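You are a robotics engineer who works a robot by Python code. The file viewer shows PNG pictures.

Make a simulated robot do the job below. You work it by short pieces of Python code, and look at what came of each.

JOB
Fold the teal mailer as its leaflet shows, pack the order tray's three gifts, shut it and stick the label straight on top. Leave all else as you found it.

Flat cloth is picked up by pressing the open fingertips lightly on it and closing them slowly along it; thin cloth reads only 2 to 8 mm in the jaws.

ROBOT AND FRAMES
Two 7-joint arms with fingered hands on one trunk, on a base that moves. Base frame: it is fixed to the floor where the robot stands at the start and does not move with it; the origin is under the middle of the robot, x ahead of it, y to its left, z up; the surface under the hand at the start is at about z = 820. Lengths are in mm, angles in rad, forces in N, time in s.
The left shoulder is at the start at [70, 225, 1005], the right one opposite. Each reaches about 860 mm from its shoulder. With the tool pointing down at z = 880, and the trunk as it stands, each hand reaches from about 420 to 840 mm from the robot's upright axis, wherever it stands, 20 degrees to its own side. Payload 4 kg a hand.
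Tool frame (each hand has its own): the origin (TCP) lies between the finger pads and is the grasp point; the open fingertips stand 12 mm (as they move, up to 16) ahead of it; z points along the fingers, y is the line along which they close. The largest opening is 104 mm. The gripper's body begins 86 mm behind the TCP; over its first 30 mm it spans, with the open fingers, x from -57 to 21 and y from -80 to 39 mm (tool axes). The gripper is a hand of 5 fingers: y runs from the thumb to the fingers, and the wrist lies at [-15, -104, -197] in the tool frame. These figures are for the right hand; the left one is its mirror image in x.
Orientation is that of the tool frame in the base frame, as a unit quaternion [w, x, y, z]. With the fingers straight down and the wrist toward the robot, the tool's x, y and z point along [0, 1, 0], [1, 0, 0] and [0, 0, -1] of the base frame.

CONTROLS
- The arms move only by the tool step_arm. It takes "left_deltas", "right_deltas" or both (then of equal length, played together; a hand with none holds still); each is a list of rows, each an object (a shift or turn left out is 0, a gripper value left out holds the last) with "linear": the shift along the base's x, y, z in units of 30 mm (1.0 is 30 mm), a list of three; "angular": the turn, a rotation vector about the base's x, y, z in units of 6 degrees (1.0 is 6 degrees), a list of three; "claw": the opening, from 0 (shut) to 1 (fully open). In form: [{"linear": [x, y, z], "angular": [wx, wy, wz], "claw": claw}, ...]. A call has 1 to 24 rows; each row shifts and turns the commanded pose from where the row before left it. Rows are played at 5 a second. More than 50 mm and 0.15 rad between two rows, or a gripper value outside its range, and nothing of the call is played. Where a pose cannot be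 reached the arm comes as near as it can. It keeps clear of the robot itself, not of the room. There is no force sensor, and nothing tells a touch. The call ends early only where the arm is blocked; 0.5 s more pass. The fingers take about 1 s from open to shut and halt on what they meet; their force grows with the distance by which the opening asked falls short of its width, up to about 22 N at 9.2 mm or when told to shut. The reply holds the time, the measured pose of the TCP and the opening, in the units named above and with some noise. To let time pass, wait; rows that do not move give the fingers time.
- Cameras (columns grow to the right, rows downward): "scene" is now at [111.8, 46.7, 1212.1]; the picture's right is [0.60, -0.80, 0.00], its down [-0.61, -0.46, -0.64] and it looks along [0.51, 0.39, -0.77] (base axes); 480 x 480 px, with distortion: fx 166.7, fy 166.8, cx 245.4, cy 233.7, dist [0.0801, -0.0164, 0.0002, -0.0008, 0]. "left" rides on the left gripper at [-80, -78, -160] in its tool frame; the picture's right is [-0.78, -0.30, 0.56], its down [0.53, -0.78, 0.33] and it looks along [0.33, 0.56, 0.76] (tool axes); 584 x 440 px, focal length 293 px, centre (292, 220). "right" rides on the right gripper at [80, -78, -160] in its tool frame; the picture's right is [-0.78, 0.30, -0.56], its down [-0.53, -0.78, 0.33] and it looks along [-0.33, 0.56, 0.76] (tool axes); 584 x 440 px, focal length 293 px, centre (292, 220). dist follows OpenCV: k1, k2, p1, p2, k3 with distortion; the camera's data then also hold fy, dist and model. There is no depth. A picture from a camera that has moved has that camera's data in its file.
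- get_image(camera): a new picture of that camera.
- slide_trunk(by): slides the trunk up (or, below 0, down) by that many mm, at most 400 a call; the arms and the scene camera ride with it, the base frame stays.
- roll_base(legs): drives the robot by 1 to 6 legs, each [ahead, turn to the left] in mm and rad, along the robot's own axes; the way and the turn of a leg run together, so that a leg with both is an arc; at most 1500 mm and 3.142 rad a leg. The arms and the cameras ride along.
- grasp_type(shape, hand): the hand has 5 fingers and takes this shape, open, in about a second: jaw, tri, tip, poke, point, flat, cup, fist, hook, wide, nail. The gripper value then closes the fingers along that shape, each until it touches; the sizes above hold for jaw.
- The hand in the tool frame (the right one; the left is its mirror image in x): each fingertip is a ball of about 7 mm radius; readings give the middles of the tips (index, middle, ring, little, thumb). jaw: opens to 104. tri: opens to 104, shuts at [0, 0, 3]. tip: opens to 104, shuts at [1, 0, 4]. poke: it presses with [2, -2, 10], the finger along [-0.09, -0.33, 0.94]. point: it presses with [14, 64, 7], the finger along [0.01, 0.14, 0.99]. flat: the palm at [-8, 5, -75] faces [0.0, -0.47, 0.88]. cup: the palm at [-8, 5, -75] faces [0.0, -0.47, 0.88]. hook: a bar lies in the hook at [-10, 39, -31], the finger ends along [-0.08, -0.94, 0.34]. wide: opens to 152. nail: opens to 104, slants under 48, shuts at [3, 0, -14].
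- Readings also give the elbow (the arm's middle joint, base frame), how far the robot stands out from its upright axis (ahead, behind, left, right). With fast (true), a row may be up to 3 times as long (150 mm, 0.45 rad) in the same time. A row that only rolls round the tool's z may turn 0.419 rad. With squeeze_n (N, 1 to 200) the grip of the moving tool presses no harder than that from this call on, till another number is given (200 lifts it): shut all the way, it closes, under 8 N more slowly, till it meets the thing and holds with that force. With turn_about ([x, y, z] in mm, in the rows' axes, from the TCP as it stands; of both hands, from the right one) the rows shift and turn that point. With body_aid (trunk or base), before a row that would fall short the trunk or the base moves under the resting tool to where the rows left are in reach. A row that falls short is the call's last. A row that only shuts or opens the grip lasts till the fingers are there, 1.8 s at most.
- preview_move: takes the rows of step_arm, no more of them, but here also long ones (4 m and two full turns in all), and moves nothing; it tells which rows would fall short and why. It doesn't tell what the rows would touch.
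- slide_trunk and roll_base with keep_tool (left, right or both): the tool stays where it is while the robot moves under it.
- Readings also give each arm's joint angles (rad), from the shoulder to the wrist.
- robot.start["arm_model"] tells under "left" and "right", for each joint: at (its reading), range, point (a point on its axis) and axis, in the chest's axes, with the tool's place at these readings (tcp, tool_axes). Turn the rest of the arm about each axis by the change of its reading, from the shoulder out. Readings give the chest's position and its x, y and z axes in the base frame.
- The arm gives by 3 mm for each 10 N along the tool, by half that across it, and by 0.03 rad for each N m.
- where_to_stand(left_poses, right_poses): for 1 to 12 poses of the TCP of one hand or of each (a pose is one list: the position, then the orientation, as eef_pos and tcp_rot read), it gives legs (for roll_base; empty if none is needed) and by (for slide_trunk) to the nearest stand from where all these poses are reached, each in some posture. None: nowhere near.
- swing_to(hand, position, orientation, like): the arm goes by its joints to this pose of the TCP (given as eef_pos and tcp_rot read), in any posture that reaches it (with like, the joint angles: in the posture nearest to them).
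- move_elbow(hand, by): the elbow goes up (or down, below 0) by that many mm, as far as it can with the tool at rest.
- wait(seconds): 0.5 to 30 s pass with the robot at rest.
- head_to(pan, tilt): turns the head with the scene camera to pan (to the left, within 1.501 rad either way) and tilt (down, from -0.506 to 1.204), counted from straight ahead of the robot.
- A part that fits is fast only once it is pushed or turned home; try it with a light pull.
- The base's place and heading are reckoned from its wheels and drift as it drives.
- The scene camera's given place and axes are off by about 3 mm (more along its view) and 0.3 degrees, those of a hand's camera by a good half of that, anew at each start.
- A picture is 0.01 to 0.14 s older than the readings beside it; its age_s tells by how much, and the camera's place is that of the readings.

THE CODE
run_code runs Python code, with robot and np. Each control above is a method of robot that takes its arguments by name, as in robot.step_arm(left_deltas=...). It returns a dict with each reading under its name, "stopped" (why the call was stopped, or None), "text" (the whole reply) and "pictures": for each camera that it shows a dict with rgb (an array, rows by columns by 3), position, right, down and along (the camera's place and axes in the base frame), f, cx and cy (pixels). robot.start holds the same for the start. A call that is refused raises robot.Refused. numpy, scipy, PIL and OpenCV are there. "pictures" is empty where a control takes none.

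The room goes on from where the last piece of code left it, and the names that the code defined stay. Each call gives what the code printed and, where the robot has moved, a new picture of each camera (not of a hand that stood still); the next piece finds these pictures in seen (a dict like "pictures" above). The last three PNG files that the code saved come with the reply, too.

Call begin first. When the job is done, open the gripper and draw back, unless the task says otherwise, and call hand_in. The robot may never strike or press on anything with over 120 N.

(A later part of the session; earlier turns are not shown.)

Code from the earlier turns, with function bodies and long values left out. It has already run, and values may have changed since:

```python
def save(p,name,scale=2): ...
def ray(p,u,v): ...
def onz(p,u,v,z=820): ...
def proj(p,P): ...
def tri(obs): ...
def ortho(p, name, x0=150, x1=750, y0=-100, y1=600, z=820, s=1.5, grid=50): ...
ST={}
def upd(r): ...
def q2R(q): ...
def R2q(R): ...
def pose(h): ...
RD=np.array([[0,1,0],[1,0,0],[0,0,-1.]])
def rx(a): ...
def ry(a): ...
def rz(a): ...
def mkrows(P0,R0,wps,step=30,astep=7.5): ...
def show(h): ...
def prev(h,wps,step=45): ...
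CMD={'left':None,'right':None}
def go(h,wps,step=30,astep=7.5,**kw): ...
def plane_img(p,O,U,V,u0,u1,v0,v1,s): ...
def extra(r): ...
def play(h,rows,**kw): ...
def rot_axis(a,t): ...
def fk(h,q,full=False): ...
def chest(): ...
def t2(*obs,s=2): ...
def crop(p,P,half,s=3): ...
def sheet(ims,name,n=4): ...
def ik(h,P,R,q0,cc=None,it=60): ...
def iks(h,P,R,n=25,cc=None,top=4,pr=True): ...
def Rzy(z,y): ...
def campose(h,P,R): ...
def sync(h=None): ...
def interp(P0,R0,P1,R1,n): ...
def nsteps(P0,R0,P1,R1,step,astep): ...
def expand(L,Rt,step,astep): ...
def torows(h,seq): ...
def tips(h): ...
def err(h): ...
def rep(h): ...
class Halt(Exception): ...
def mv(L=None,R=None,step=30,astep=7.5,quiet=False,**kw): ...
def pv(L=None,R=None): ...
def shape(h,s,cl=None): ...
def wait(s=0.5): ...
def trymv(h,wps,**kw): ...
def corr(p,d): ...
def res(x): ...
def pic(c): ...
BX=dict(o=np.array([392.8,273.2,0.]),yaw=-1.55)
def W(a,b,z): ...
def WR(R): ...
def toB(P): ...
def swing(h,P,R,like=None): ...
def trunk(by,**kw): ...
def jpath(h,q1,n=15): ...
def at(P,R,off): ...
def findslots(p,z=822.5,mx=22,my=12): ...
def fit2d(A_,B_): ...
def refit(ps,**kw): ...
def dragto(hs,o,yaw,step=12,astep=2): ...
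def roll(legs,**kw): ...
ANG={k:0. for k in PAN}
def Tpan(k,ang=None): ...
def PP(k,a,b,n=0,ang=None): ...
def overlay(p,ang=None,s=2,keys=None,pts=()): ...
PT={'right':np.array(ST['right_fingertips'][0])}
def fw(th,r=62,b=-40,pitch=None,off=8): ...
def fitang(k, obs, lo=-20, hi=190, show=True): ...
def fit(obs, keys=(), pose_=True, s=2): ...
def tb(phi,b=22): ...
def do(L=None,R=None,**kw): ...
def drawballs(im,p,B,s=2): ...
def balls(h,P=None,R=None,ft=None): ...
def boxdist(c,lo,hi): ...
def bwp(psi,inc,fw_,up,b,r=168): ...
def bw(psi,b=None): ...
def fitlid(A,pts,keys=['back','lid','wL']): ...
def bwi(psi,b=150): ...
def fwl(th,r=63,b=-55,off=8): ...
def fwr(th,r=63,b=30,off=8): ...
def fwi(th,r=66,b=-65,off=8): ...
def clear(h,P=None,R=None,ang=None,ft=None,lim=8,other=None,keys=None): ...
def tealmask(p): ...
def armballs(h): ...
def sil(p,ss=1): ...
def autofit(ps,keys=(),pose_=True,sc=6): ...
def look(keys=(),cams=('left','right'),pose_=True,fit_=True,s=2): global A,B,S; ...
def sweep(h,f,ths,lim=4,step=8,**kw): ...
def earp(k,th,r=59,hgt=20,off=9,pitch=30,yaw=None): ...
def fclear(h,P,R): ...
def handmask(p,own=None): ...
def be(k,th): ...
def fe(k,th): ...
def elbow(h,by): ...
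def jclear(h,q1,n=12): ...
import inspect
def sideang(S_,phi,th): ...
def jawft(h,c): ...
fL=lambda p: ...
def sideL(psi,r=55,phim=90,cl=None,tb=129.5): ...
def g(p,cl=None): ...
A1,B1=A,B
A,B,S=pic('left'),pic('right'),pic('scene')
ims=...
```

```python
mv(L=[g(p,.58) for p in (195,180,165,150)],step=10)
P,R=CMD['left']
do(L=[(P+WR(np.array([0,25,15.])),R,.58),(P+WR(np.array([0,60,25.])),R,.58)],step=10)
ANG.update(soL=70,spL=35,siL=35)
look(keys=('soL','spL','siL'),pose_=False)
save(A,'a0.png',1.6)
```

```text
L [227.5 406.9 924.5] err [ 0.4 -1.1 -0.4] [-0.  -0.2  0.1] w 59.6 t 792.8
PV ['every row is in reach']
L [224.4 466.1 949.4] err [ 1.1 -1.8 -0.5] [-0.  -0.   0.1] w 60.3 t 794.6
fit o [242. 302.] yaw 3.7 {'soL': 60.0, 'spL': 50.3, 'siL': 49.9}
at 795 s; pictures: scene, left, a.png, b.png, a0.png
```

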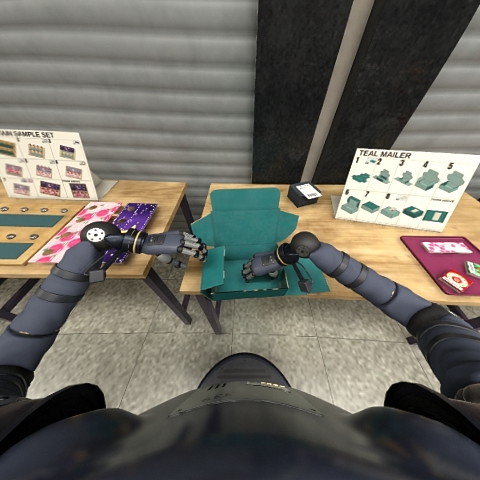

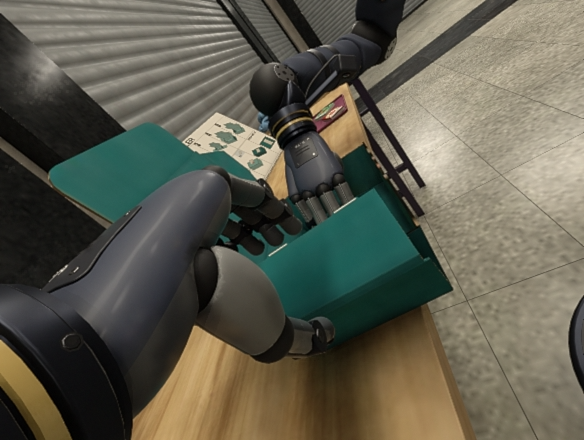

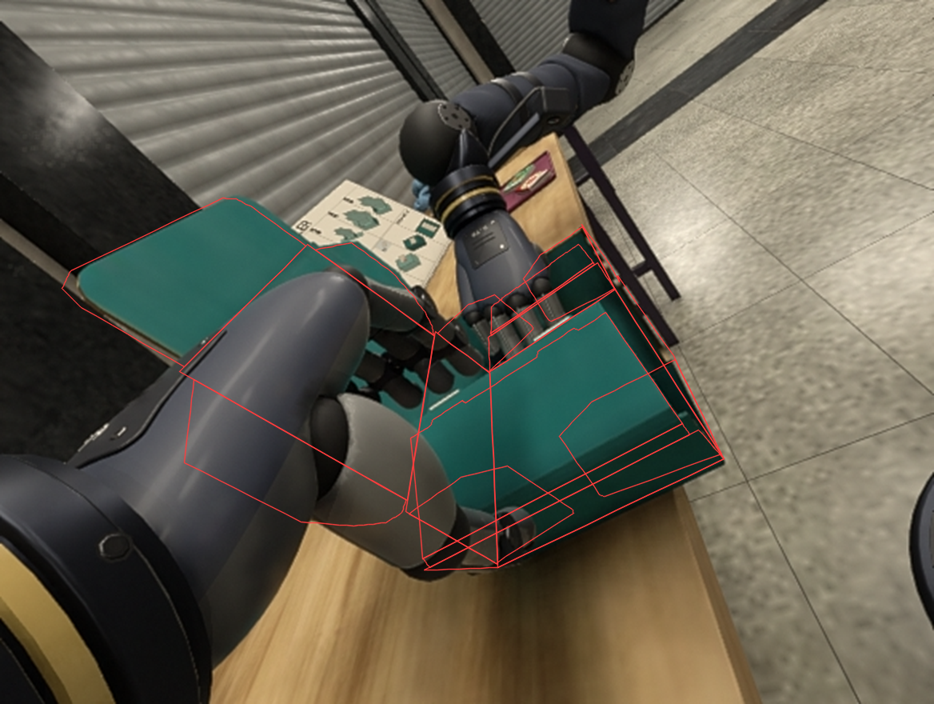

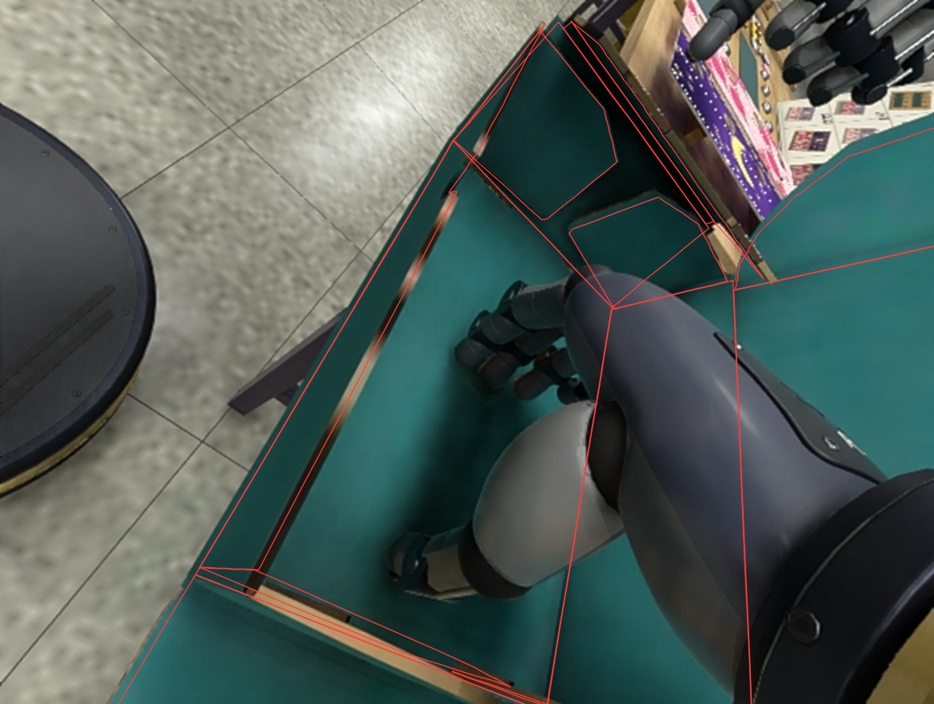

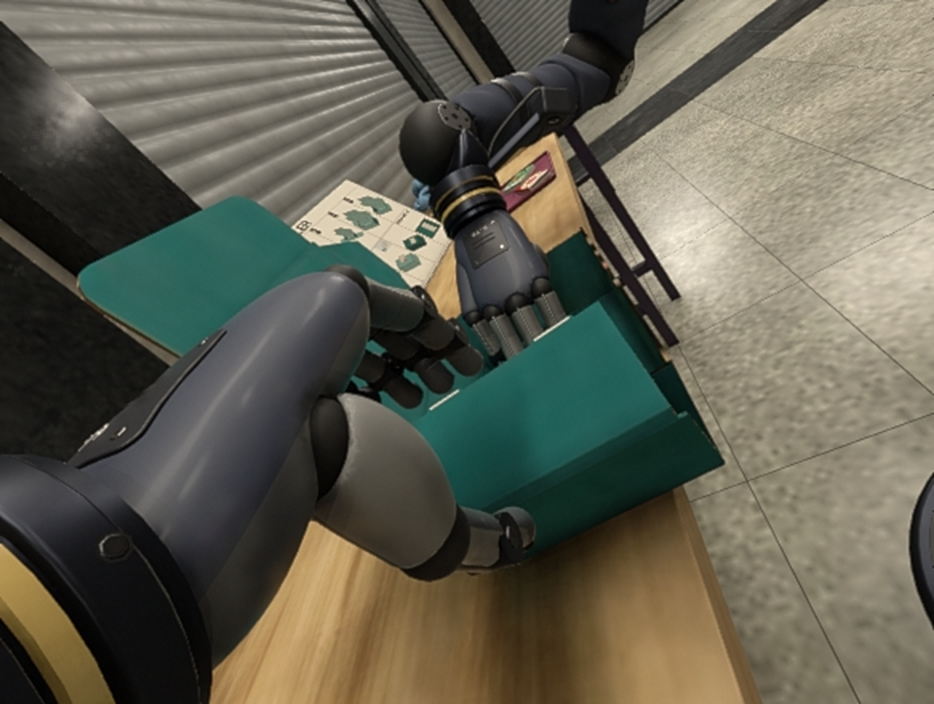

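```python
ANG.update(soL=70,spL=45,siL=45,front=83)
print(PT)
shape('left','point',1)
ftP=np.array(ST['left_fingertips']);print(ftP)
def fpush(t,b=45):
    R=WR(rz(-50)@ry(-45)@RD);a=dict(ANG);a['front']=t
    return at(PP('front',-140,b,-8.5,a),R,ftP[0]),R,1
for t in (65,83,90):
    a=dict(ANG);a['front']=max(t,83);print(t,clear('left',*fpush(t)[:2],ang=a,lim=10,other=balls('right')),fclear('left',*fpush(t)[:2]))
P,R,_=fpush(65)
w=[(CMD['left'][0]+[-60,10,40],CMD['left'][1],1),(P+[-20,20,70],R,1),(P,R,1)]
pv(L=w)
```

```text
{'right': array([13.2, 58.3,  3.4]), 'left': array([-12.5,  58.8,   3.3])}
[[-13.9  62.8   0.2]
 [ 10.1  -7.2 -57.6]
 [ 25.4  -9.4 -64.6]
 [ 37.  -10.  -66.6]
 [-17.8  30.  -26.8]]
65 [] ('fore: leaf 792 zmin 850', array([-0.8,  0.4, -0.2,  2.3,  1.7, -0.4, -1.6]), np.float64(0.0))
83 [(-2, 'pip2', 'front'), (-1, 'pip2', 'feL'), (0, 'tip0', 'front'), (4, 'pip3', 'soL'), (5, 'pip3', 'feL'), (5, 'pip3', 'front'), (6, 'dip0', 'front')] ('fore: leaf 783 zmin 858', array([-0.7,  0.4, -0.2,  2.3,  1.5, -0.4, -1.4]), np.float64(0.0))
90 [(-2, 'pip2', 'front'), (-1, 'pip2', 'feL'), (0, 'pip3', 'soL'), (0, 'tip0', 'front'), (4, 'mp3', 'soL'), (4, 'pip3', 'siL'), (4, 'pip3', 'spL')] ('fore: leaf 780 zmin 859', array([-0.7,  0.4, -0.2,  2.3,  1.5, -0.4, -1.4]), np.float64(0.0))
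PV ['left hand would fall short: row 6, 7, 8 (row 6: joint 4 at its end (1 is at the shoulder); short by 24.0 mm and 0.122 rad; another posture of the arm reaches the last pose; with body_aid the robot looks for a place from which the rows are in reach)']
at 797 s; pictures: scene, left
```

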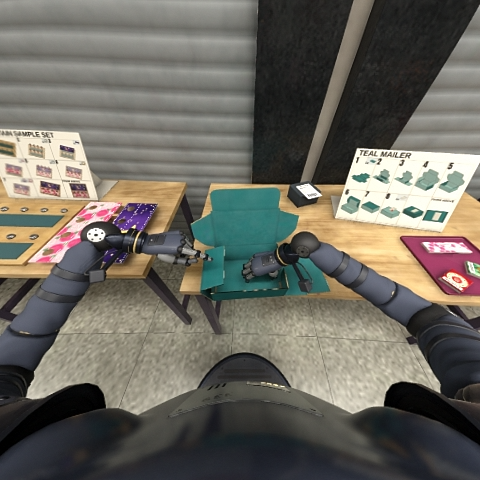

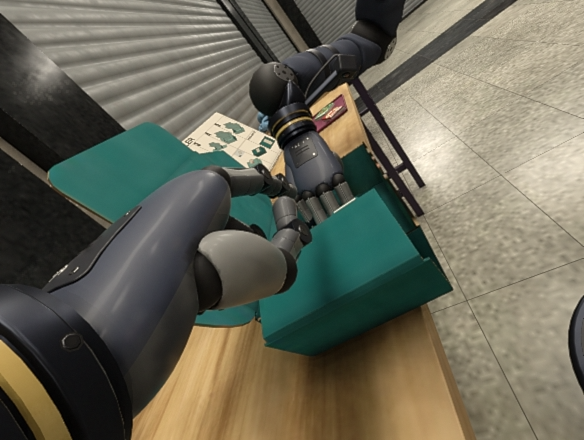

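```python
def bpush(t,b=85,n=-8.5):
    R=WR(rz(-112)@ry(-62)@RD);a=dict(ANG);a['back']=t
    return at(PP('tuck',325,b,n,a),R,PT['left']),R,1
for t in (72,80,90):
    a=dict(ANG);a['back']=max(t,80);print(t,bpush(t)[0].round(),clear('left',*bpush(t)[:2],ang=a,lim=10,other=balls('right')),fclear('left',*bpush(t)[:2]))
P,R,_=bpush(73)
P1=P+WR(np.array([0,130,0.]))
w=[(CMD['left'][0]+[0,70,50],CMD['left'][1],1),(P1,R,1),(P,R,1)]
seq=expand(w,None,20,5)['left']
for s_ in seq:
    x=clear('left',s_[0],s_[1],lim=12)
    if x: print(s_[0].round(),x[:2])
do(L=w)
look(keys=('front','back','lid'),pose_=False,cams=('left','right','scene'))
```

```text
72 [ 423.  423. 1002.] [] ('fore: leaf 714 zmin 958', array([ 1.2,  0.2, -0.8,  0.1,  2.5, -2. , -1.8]), np.float64(0.019))
80 [ 390.  420. 1012.] [(-2, 'tip0', 'tuck'), (2, 'dip0', 'tuck')] ('fore: leaf 717 zmin 967', array([ 1. ,  0.3, -0.4,  0.7,  2.2, -1.9, -1.5]), np.float64(0.0))
90 [ 347.  418. 1018.] [(-1, 'tip0', 'tuck'), (4, 'dip0', 'tuck')] ('fore: leaf 720 zmin 930', array([ 0.8,  0.4, -0.3,  1.1,  2.3, -1.8, -1.3]), np.float64(0.0))
PV ['left hand would fall short: row 7 (row 7: joint 6 at its end (1 is at the shoulder); short by 25.0 mm and 0.087 rad; another posture of the arm reaches the last pose; with body_aid the robot looks for a place from which the rows are in reach)']
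Traceback (most recent call last):
  File "code118", line 13, in <module>
    do(L=w)
    ~~^^^^^
  File "code46", line 3, in do
    if not pv(L=L,R=R): raise Halt()
                        ^^^^^^^^^^^^
Halt
at 797 s; pictures: scene
```

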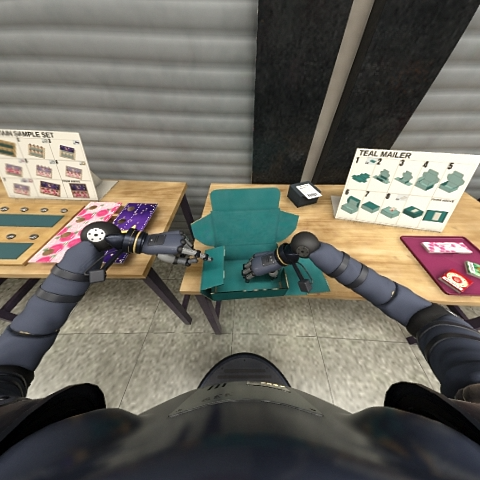

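```python
def bpush(t,b=88,n=-8.5):
    R=WR(rz(-92)@ry(-58)@RD);a=dict(ANG);a['back']=t
    return at(PP('tuck',335,b,n,a),R,PT['left']),R,1
for t in (75,80,90):
    a=dict(ANG);a['back']=max(t,80);print(t,bpush(t)[0].round(),clear('left',*bpush(t)[:2],ang=a,lim=10,other=balls('right')),fclear('left',*bpush(t)[:2]))
P,R,_=bpush(75)
P1=P+WR(np.array([-10,110,0.]))
w=[(CMD['left'][0]+[0,70,50],CMD['left'][1],1),(P1,R,1),(P,R,1)]
seq=expand(w,None,20,5)['left']
for s_ in seq:
    x=clear('left',s_[0],s_[1],lim=12)
    if x: print(s_[0].round(),x[:2])
do(L=w)
look(keys=('front','back','lid'),pose_=False,cams=('left','right','scene'))
```

```text
75 [ 403.  434. 1019.] [] ('fore: leaf 757 zmin 922', array([ 0.7,  0.4, -0.2,  1.2,  2.1, -1.5, -1.3]), np.float64(0.0))
80 [ 381.  433. 1024.] [(-5, 'dip0', 'tuck'), (-2, 'tip0', 'tuck'), (6, 'mp0', 'tuck')] ('fore: leaf 760 zmin 910', array([ 0.7,  0.4, -0.2,  1.3,  2.1, -1.4, -1.2]), np.float64(0.0))
90 [ 337.  430. 1030.] [(-2, 'dip0', 'tuck'), (-1, 'tip0', 'tuck'), (8, 'mp0', 'tuck')] ('fore: leaf 768 zmin 893', array([ 0.5,  0.5, -0.2,  1.5,  2.1, -1.4, -1.2]), np.float64(0.0))
PV ['every row is in reach']
L [ 403.7  431.2 1018.8] err [ 0.8 -3.   0.3] [ 0.  -0.1  0.3] w 0.0 t 799.9
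fit o [242. 302.] yaw 3.7 {'front': 82.5, 'back': 79.6, 'lid': 0.9}
at 800 s; pictures: scene, left, a.png, b.png
```

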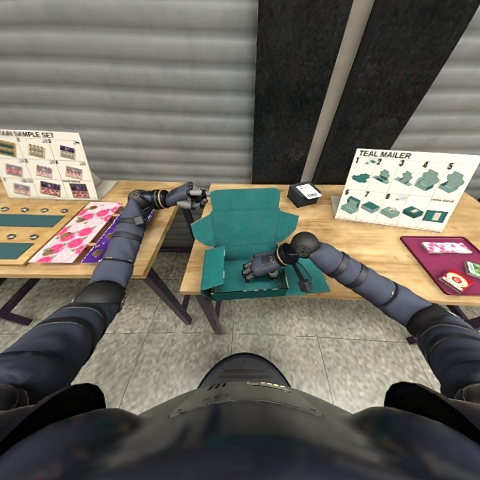

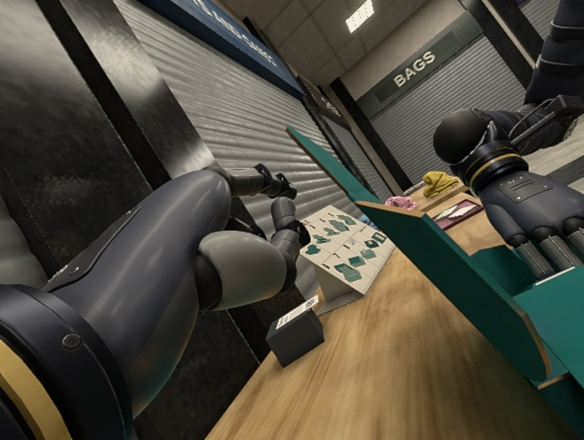

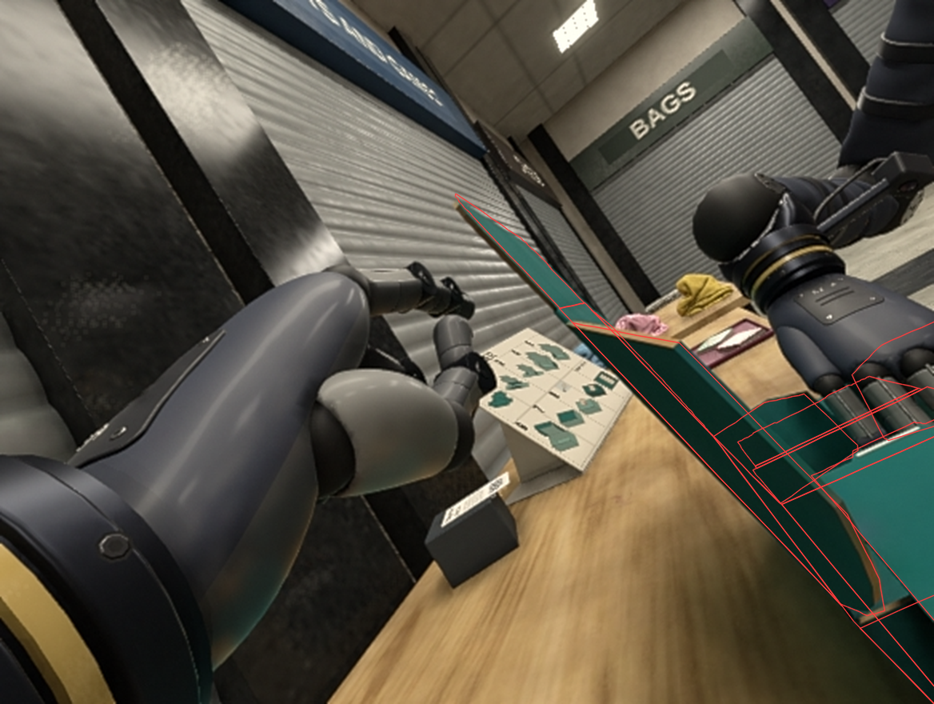

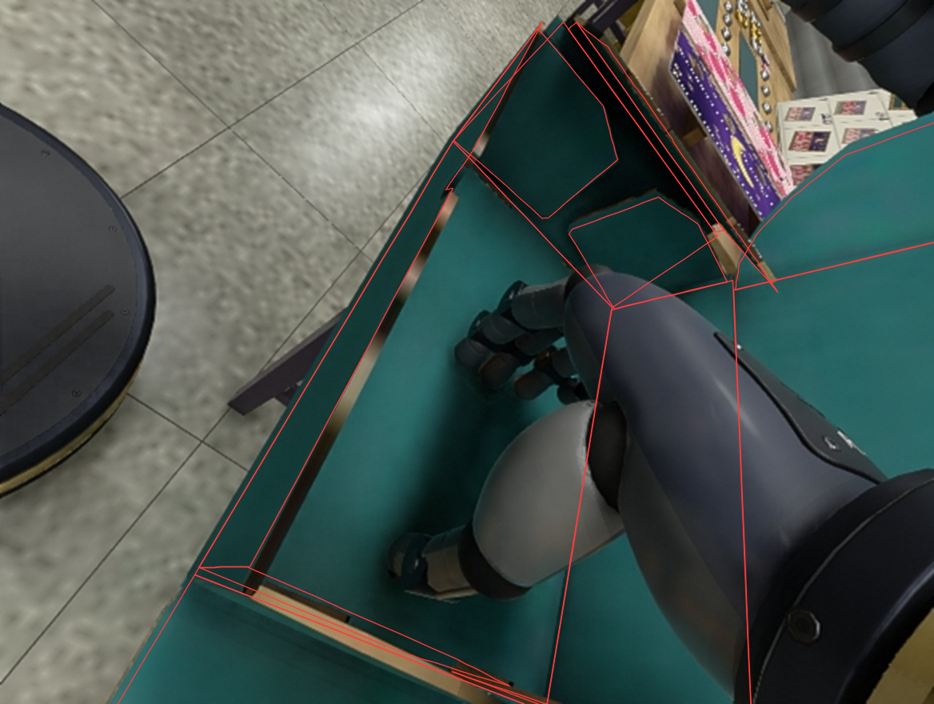

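```python
sweep('left',bpush,[[80,83],[86,89],[92]],lim=5)
ANG['back']=89
look(keys=('back','lid','tuck','wL'),pose_=False,cams=('left','right','scene'))
mv(L=[bpush(80)],step=10)
look(keys=('back','lid','tuck','wL'),pose_=False,cams=('left','right','scene'))
```

```text
[80, 83] [-0.1 -1.4 -0.7]; [86, 89] [ 2.3 -1.5 -0.5]; [92] [ 0.8 -1.5  0.5]; 
fit o [242. 302.] yaw 3.7 {'back': 84.8, 'lid': 10.7, 'tuck': -0.9, 'wL': 19.1}
L [ 345.8  427.5 1028.1] err [ 0.  -3.  -1.1] [-0.1 -0.1  0.3] w 0.0 t 804.6
fit o [242. 302.] yaw 3.7 {'back': 86.8, 'lid': 1.4, 'tuck': -0.8, 'wL': 18.5}
at 805 s; pictures: scene, left, a.png, b.png
```

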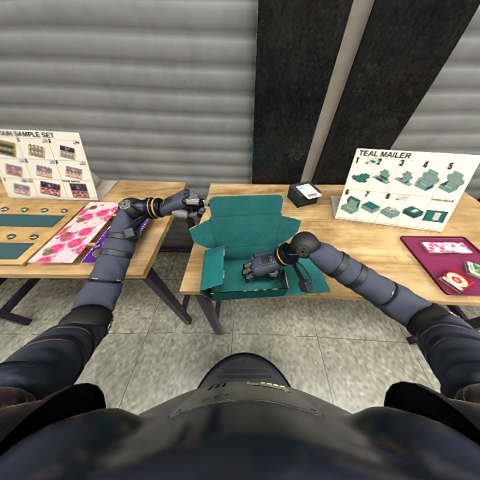

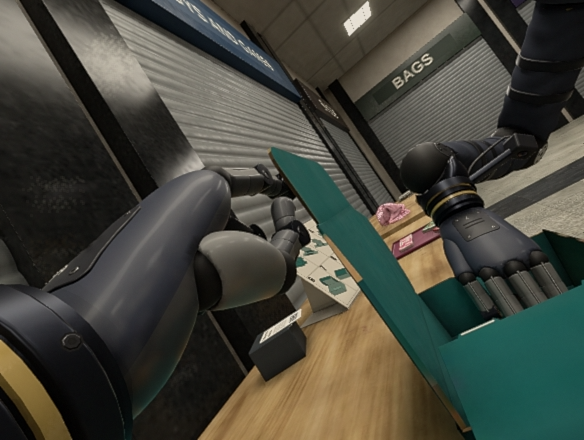

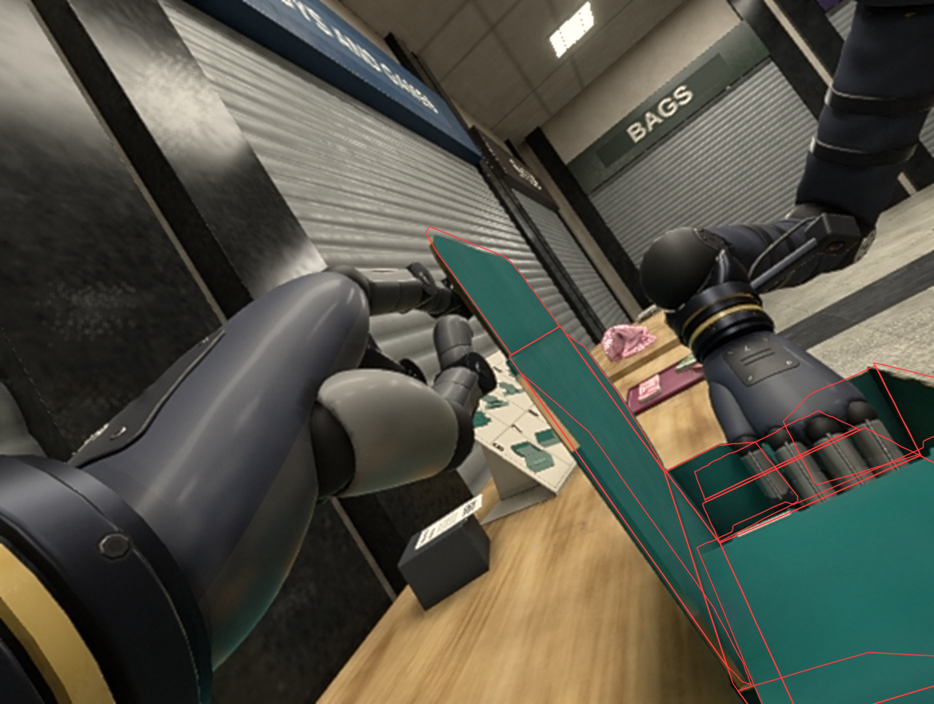

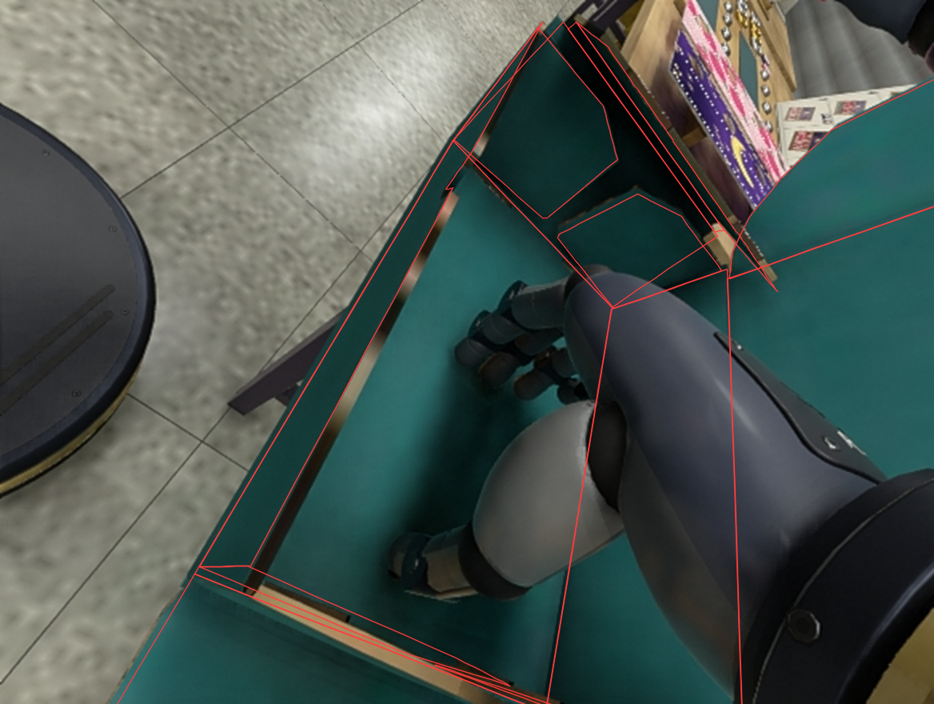

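```python
R=CMD['left'][1]
mv(L=[(np.array([385,433,1023.]),R,1)],step=10)
look(keys=('back','lid','tuck','wL'),pose_=False,cams=('left','right','scene'))
```

```text
L [ 386.7  430.5 1022.2] err [ 1.7 -2.5 -0.8] [-0.2 -0.1  0.3] w 0.0 t 805.9
fit o [242. 302.] yaw 3.7 {'back': 83.4, 'lid': 1.3, 'tuck': 3.8, 'wL': 15.4}
at 806 s; pictures: scene, left, a.png, b.png
```

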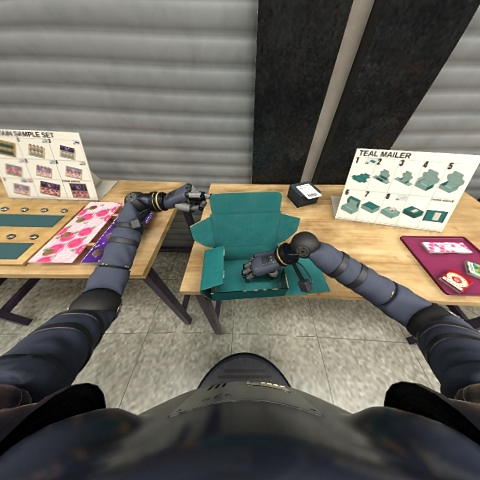

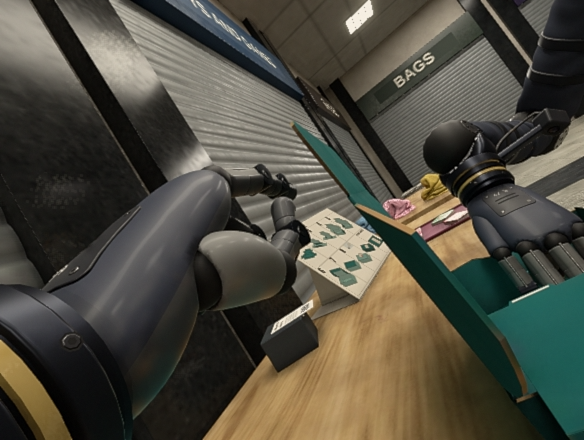

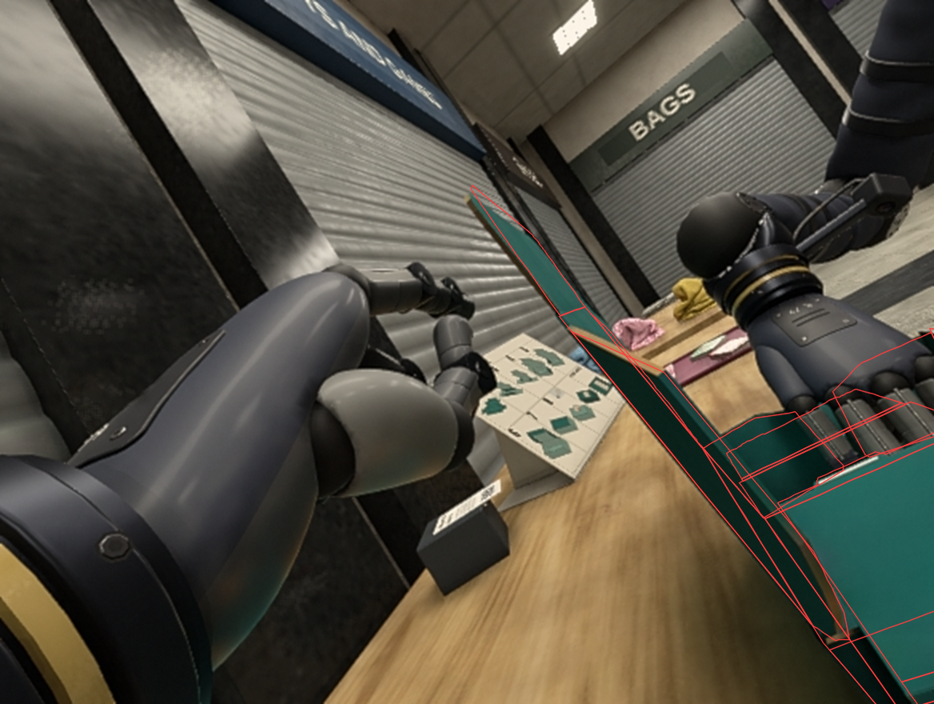

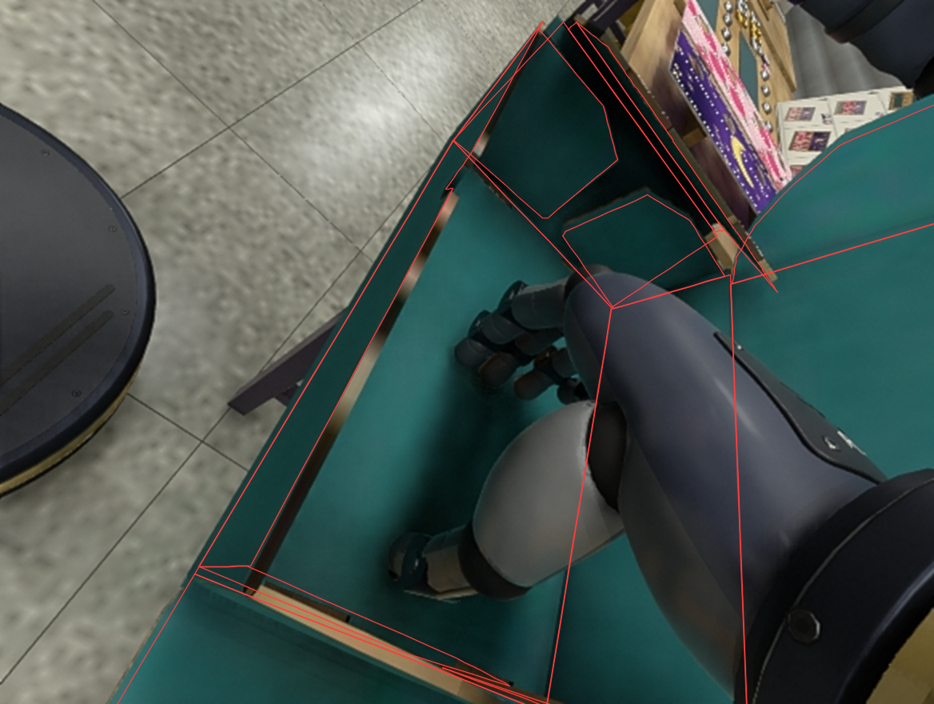

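```python
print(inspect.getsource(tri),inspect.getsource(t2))
def cpix(p,P,half,s,x,y):
    u,v=proj(p,P);return np.array([int(u)-half+(x+.5)/s-.5,int(v)-half+(y+.5)/s-.5])
def tr(obs):
    Am=np.zeros((3,3));b=np.zeros(3);L=[]
    for p,uv in obs:
        d_=ray(p,*uv) if len(inspect.signature(ray).parameters)==3 else ray(p,uv)
        d_=np.array(d_[-1] if isinstance(d_,tuple) else d_);d_=d_/np.linalg.norm(d_)
        M=np.eye(3)-np.outer(d_,d_);Am+=M;b+=M@p['position'];L.append((p['position'],M))
    X=np.linalg.solve(Am,b);return X,max(np.linalg.norm(M@(X-o)) for o,M in L)
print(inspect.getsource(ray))
for n,a,b in (('inner crease',(218,208),(720-450,122)),('outer top',(298,230),(680-450,118)),('front top',(350,187),(637-450,92))):
    X,e=tr([(A1,cpix(A1,W(-72,112,895),45,5,*a)),(B1,cpix(B1,W(-70,105,895),45,5,*b))]);print(n,toB(X).round(1),round(e,1))
X,e=tr([(A1,cpix(A1,W(-72,112,895),45,5,135,33)),(B1,np.array([468,172])/1.6)]);print('inner tip',toB(X).round(1),round(e,1))
sheet([crop(A1,W(-40,80,880),80,5),crop(B1,W(-30,80,880),80,5)],'c.png',2)
```

```text
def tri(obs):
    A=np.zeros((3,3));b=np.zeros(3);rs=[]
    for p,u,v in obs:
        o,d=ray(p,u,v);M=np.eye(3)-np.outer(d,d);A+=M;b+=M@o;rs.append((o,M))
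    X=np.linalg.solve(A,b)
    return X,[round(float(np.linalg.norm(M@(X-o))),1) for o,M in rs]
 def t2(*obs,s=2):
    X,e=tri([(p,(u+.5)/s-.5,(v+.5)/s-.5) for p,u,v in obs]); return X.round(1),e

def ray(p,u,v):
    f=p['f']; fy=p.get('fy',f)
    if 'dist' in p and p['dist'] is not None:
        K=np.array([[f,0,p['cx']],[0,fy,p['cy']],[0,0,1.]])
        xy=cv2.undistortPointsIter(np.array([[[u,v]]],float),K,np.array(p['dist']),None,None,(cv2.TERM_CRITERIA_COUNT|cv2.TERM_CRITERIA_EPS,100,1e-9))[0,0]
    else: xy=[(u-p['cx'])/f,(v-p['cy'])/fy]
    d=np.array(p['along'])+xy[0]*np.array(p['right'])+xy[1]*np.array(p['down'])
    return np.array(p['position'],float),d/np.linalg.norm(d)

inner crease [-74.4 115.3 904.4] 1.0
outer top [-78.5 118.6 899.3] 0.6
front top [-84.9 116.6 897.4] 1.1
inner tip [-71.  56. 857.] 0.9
at 806 s; pictures: c.png
```

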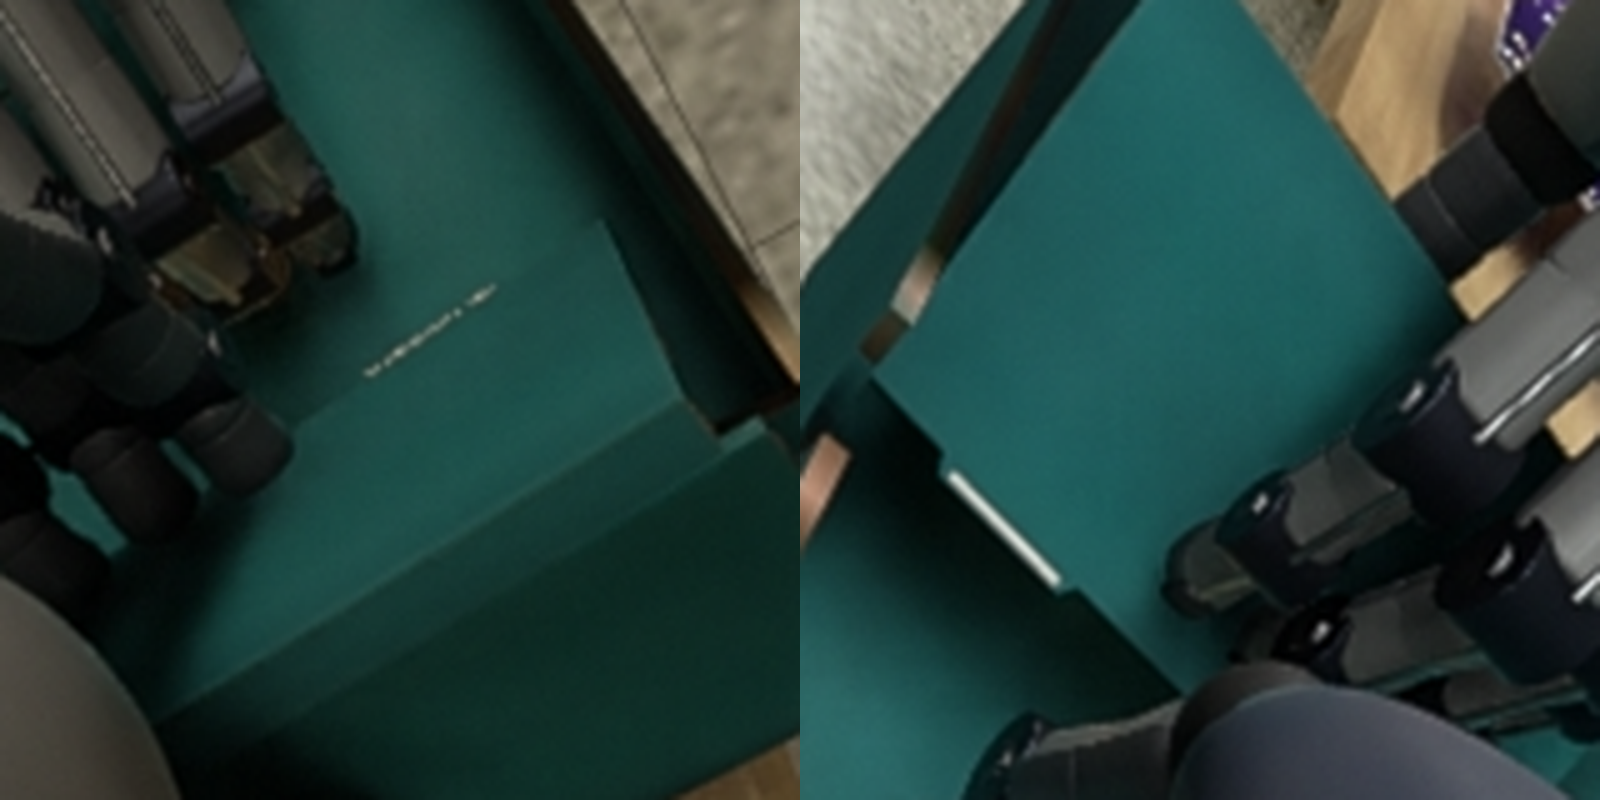

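```python
ANG.update(back=84,lid=1,tuck=0,wL=18)
def side2(S_,phi,th,r=55,gap=1.0,sp=None,a0=-14,pitch=None):
    h='left' if S_=='L' else 'right';s=1 if S_=='L' else -1
    ang=sideang(S_,phi,th)
    if sp is not None: ang['sp'+S_]=sp;ang['si'+S_]=th-sp
    if pitch is None: pitch=np.interp(phi+th,[150,180,210,240,270],[30,20,10,2,0])
    R=WR(rz(-90*s)@ry(-pitch)@RD)
    C=PP('si'+S_,a0,s*(203.5+r),-8.5,ang)
    Ro,to=Tpan('so'+S_,ang);n=Ro[:,2]
    # thumb = C - y*L must lie 8.5+gap under the outer panel
    L=((C-to)@n+8.5+gap)/(R[:,1]@n);cl=float(np.clip((L-14.5)/102,0,1))
    return at(C,R,jawft(h,cl)[0]),R,cl,ang
for ph,th in ((70,75),(70,90),(80,95),(88,100),(89,115),(89,130),(89,145),(90,160),(90,175)):
    P,R,cl,ang=side2('L',ph,th);print(ph,th,P.round(),round(cl,2),clear('left',P,R,ang,jawft('left',cl),lim=4,other=balls('right'))[:4])
P,R,cl,_=side2('L',70,75,gap=10)
R0=CMD['left'][1]
do(L=[(CMD['left'][0]+WR(np.array([0,110,0.])),R0,1),(P+WR(np.array([0,70,50.])),R,1)])
shape('left','jaw',cl)
do(L=[(P+WR(np.array([0,10,10.])),R,cl)])
look(keys=('front','back','lid','soL','siL'),pose_=False,cams=('left','right','scene'))
```

```text
70 75 [225. 435. 927.] 0.5 [(0, 'tip0', 'siL'), (0, 'tip1', 'siL'), (4, 'tip2', 'siL')]
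70 90 [226. 429. 915.] 0.54 [(0, 'tip0', 'siL'), (0, 'tip1', 'siL'), (3, 'thumb', 'soL'), (3, 'thumb', 'spL')]
80 95 [227. 411. 907.] 0.55 [(0, 'tip0', 'siL'), (0, 'tip1', 'siL'), (2, 'thumb', 'soL'), (4, 'thumb', 'spL')]
88 100 [228. 399. 898.] 0.57 [(0, 'tip0', 'siL'), (0, 'tip1', 'siL'), (2, 'thumb', 'soL'), (4, 'tip2', 'siL')]
89 115 [228. 398. 885.] 0.54 [(0, 'tip0', 'siL'), (0, 'tip1', 'siL'), (2, 'thumb', 'soL'), (4, 'tip2', 'siL')]
89 130 [228. 400. 874.] 0.48 [(0, 'tip0', 'siL'), (0, 'tip1', 'siL'), (2, 'thumb', 'soL'), (3, 'tip2', 'siL')]
89 145 [227. 404. 865.] 0.39 [(0, 'tip0', 'siL'), (0, 'tip1', 'siL'), (2, 'thumb', 'soL'), (3, 'tip2', 'siL')]
90 160 [227. 409. 856.] 0.27 [(0, 'tip0', 'siL'), (0, 'tip1', 'siL'), (2, 'thumb', 'soL'), (2, 'tip2', 'siL')]
90 175 [227. 415. 850.] 0.14 [(0, 'tip0', 'siL'), (0, 'tip1', 'siL'), (1, 'thumb', 'soL'), (1, 'tip2', 'siL')]
PV ['every row is in reach']
L [221.4 508.  974.2] err [ 0.8 -1.3  0. ] [-0.  -0.3  0.2] w 0.0 t 808.5
PV ['every row is in reach']
L [226.5 445.4 935. ] err [ 2.  -4.   0.8] [-0.  -0.4  0.1] w 63.0 t 812.0
fit o [242. 302.] yaw 3.7 {'front': 89.2, 'back': 84.5, 'lid': -0.5, 'soL': 66.7, 'siL': 48.9}
at 812 s; pictures: scene, left, a.png, b.png
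```

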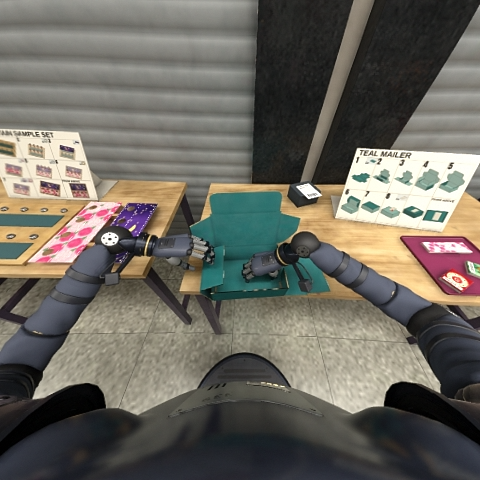

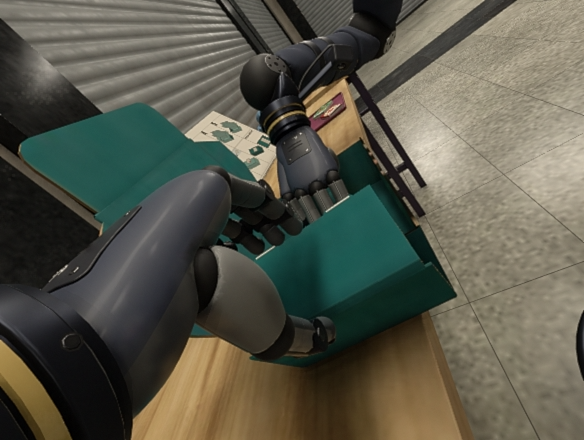

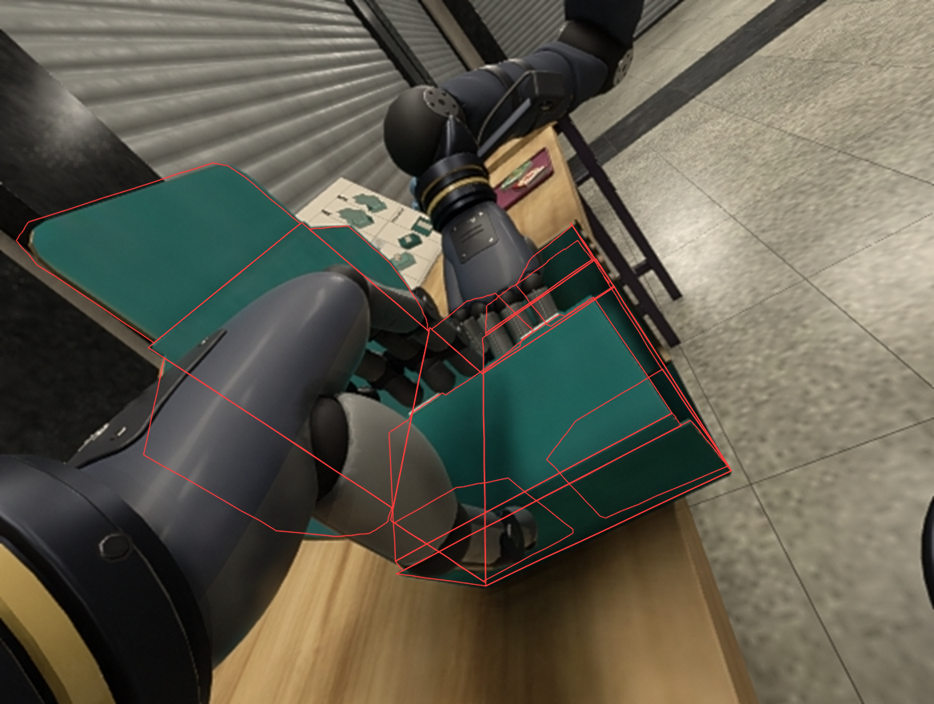

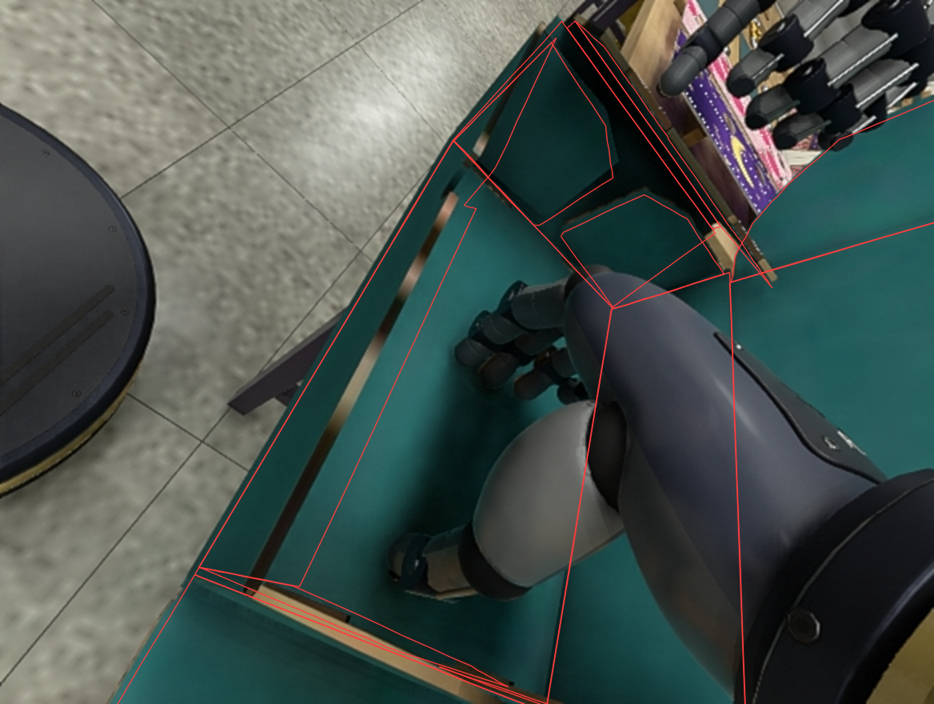

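```python
ANG['front']=83
def stepS(S_,ph,th,cl=None,**kw):
    h='left' if S_=='L' else 'right'
    P,R,c,ang=side2(S_,ph,th,**kw)
    mv(**{S_:[(P,R,c if cl is None else cl)]},step=14,astep=8,quiet=True);wait(.5)
    e,a=err(h);print(ph,th,'err',e.round(1),a.round(1),'w',ST[h+'_grip_width'],'asked',round(104*(c if cl is None else cl)),[toB(t).round()[1:] for t in tips(h)[[0,4]]])
    return e,a
for ph,th in ((68,88),(75,90),(82,92),(88,95)): stepS('L',ph,th,cl=.56,gap=2,sp=40)
for ph,th in ((88,108),(88.5,118),(89,126),(89,133)):
    e,a=stepS('L',ph,th,gap=1.5,sp=th*.42)
    if e[2]>4: break
ANG.update(soL=89,spL=55,siL=th-55)
look(fit_=False)
```

```text
68 88 err [-0.4 -1.8 -0.4] [ 0.1 -0.  -0. ] w 58.6 asked 58 [array([ 96., 931.]), array([162., 897.])]
75 90 err [ 1.  -1.   0.9] [-0.1 -0.4  0. ] w 59.0 asked 58 [array([ 83., 927.]), array([151., 897.])]
82 92 err [ 0.2 -1.1  0.1] [-0.1 -0.2 -0. ] w 59.1 asked 58 [array([ 71., 919.]), array([140., 891.])]
88 95 err [0.5 0.2 0.2] [-0.   0.  -0.1] w 58.5 asked 58 [array([ 63., 911.]), array([133., 887.])]
88 108 err [ 1.1 -0.8  0.4] [-0.2 -0.4  0.1] w 57.8 asked 58 [array([ 60., 898.]), array([132., 880.])]
88.5 118 err [ 2.2 -1.2  0.3] [-0.2 -0.1 -0. ] w 48.3 asked 55 [array([ 64., 888.]), array([127., 875.])]
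89 126 err [ 0.3 -1.6  1.3] [ 0.2 -0.1 -0. ] w 51.0 asked 51 [array([ 63., 881.]), array([131., 871.])]
89 133 err [ 0.8 -2.1  0.3] [-0.1 -0.4 -0. ] w 45.5 asked 48 [array([ 68., 873.]), array([127., 867.])]
at 822 s; pictures: scene, left, a.png, b.png
```

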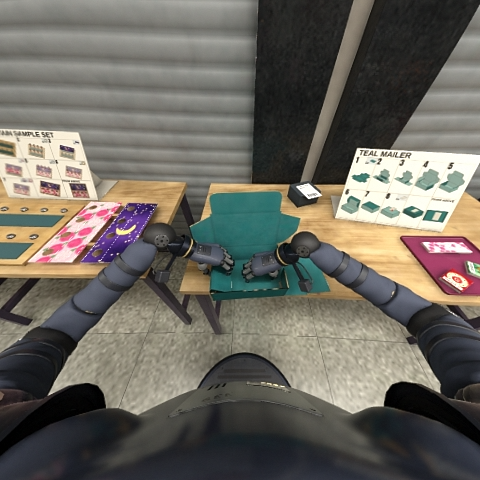

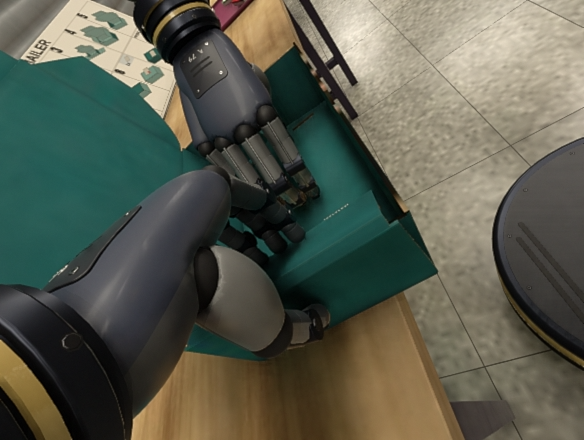

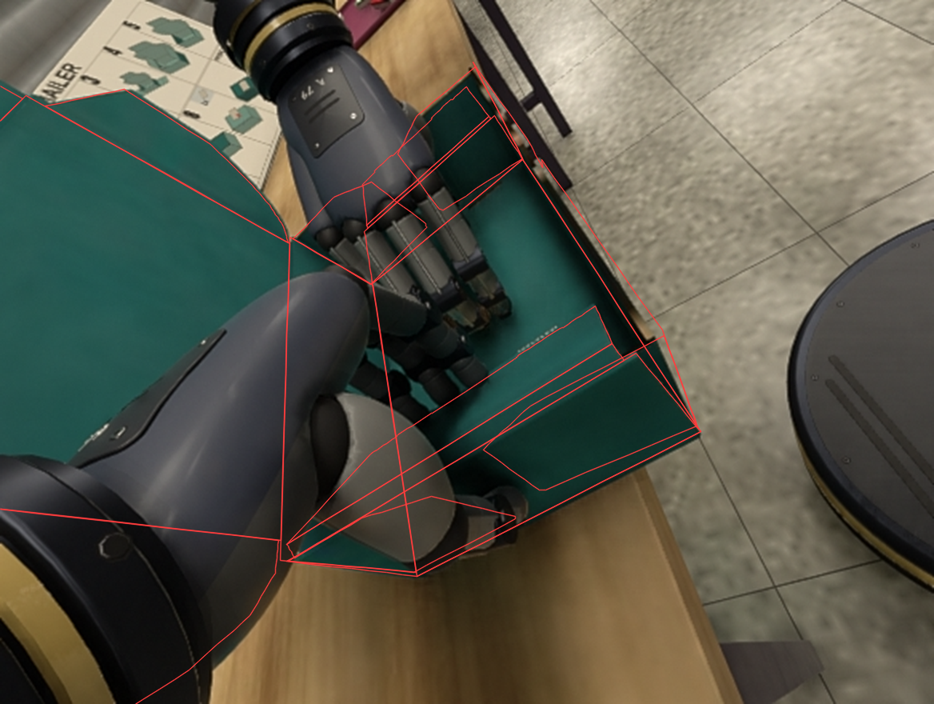

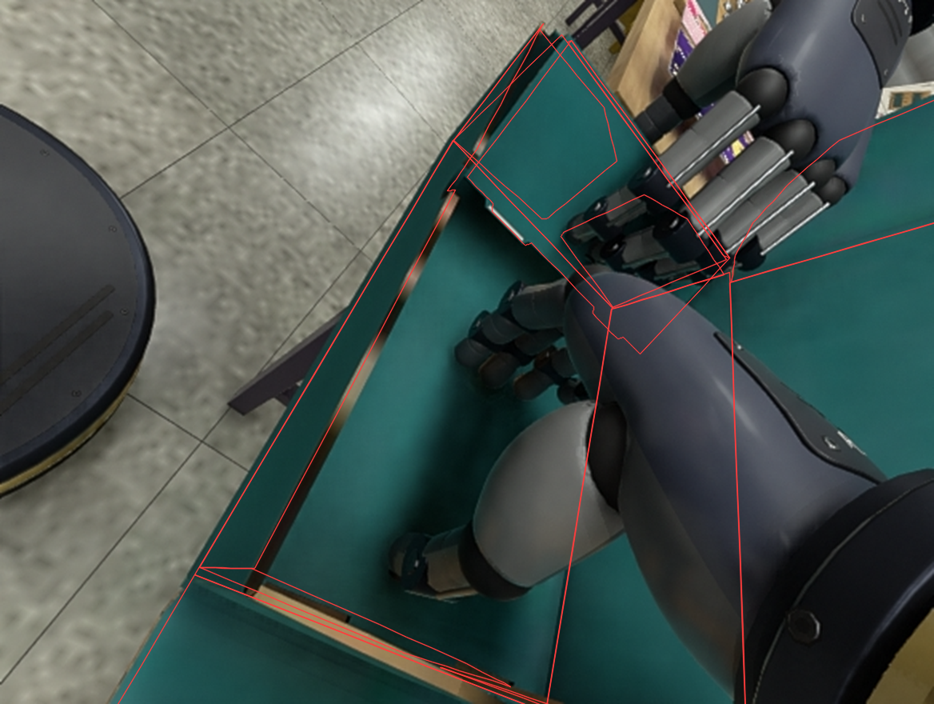

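```python
for ph,th in ((89,141),(89.5,149),(90,157),(90,164)):
    e,a=stepS('L',ph,th,gap=1.5,sp=th-90 if th>155 else th*.42)
    if e[2]>4 or ST['left_grip_width']-104*side2('L',ph,th,gap=1.5)[2]>6: break
ANG.update(soL=90,spL=th-88,siL=88)
look(fit_=False)
```

```text
89 141 err [ 2.2 -1.   0.5] [-0.1 -0.2 -0.1] w 41.2 asked 43 [array([ 73., 866.]), array([127., 863.])]
89.5 149 err [ 1.4 -0.6  0.9] [-0.  -0.   0.1] w 34.6 asked 37 [array([ 78., 862.]), array([127., 861.])]
90 157 err [ 1.5 -1.3  0.7] [ 0.1 -0.3 -0.1] w 32.8 asked 31 [array([ 84., 857.]), array([128., 856.])]
90 164 err [ 1.2 -3.4  0.1] [ 0.  -0.3 -0. ] w 24.5 asked 25 [array([ 86., 851.]), array([125., 852.])]
at 827 s; pictures: scene, left, a.png, b.png
```

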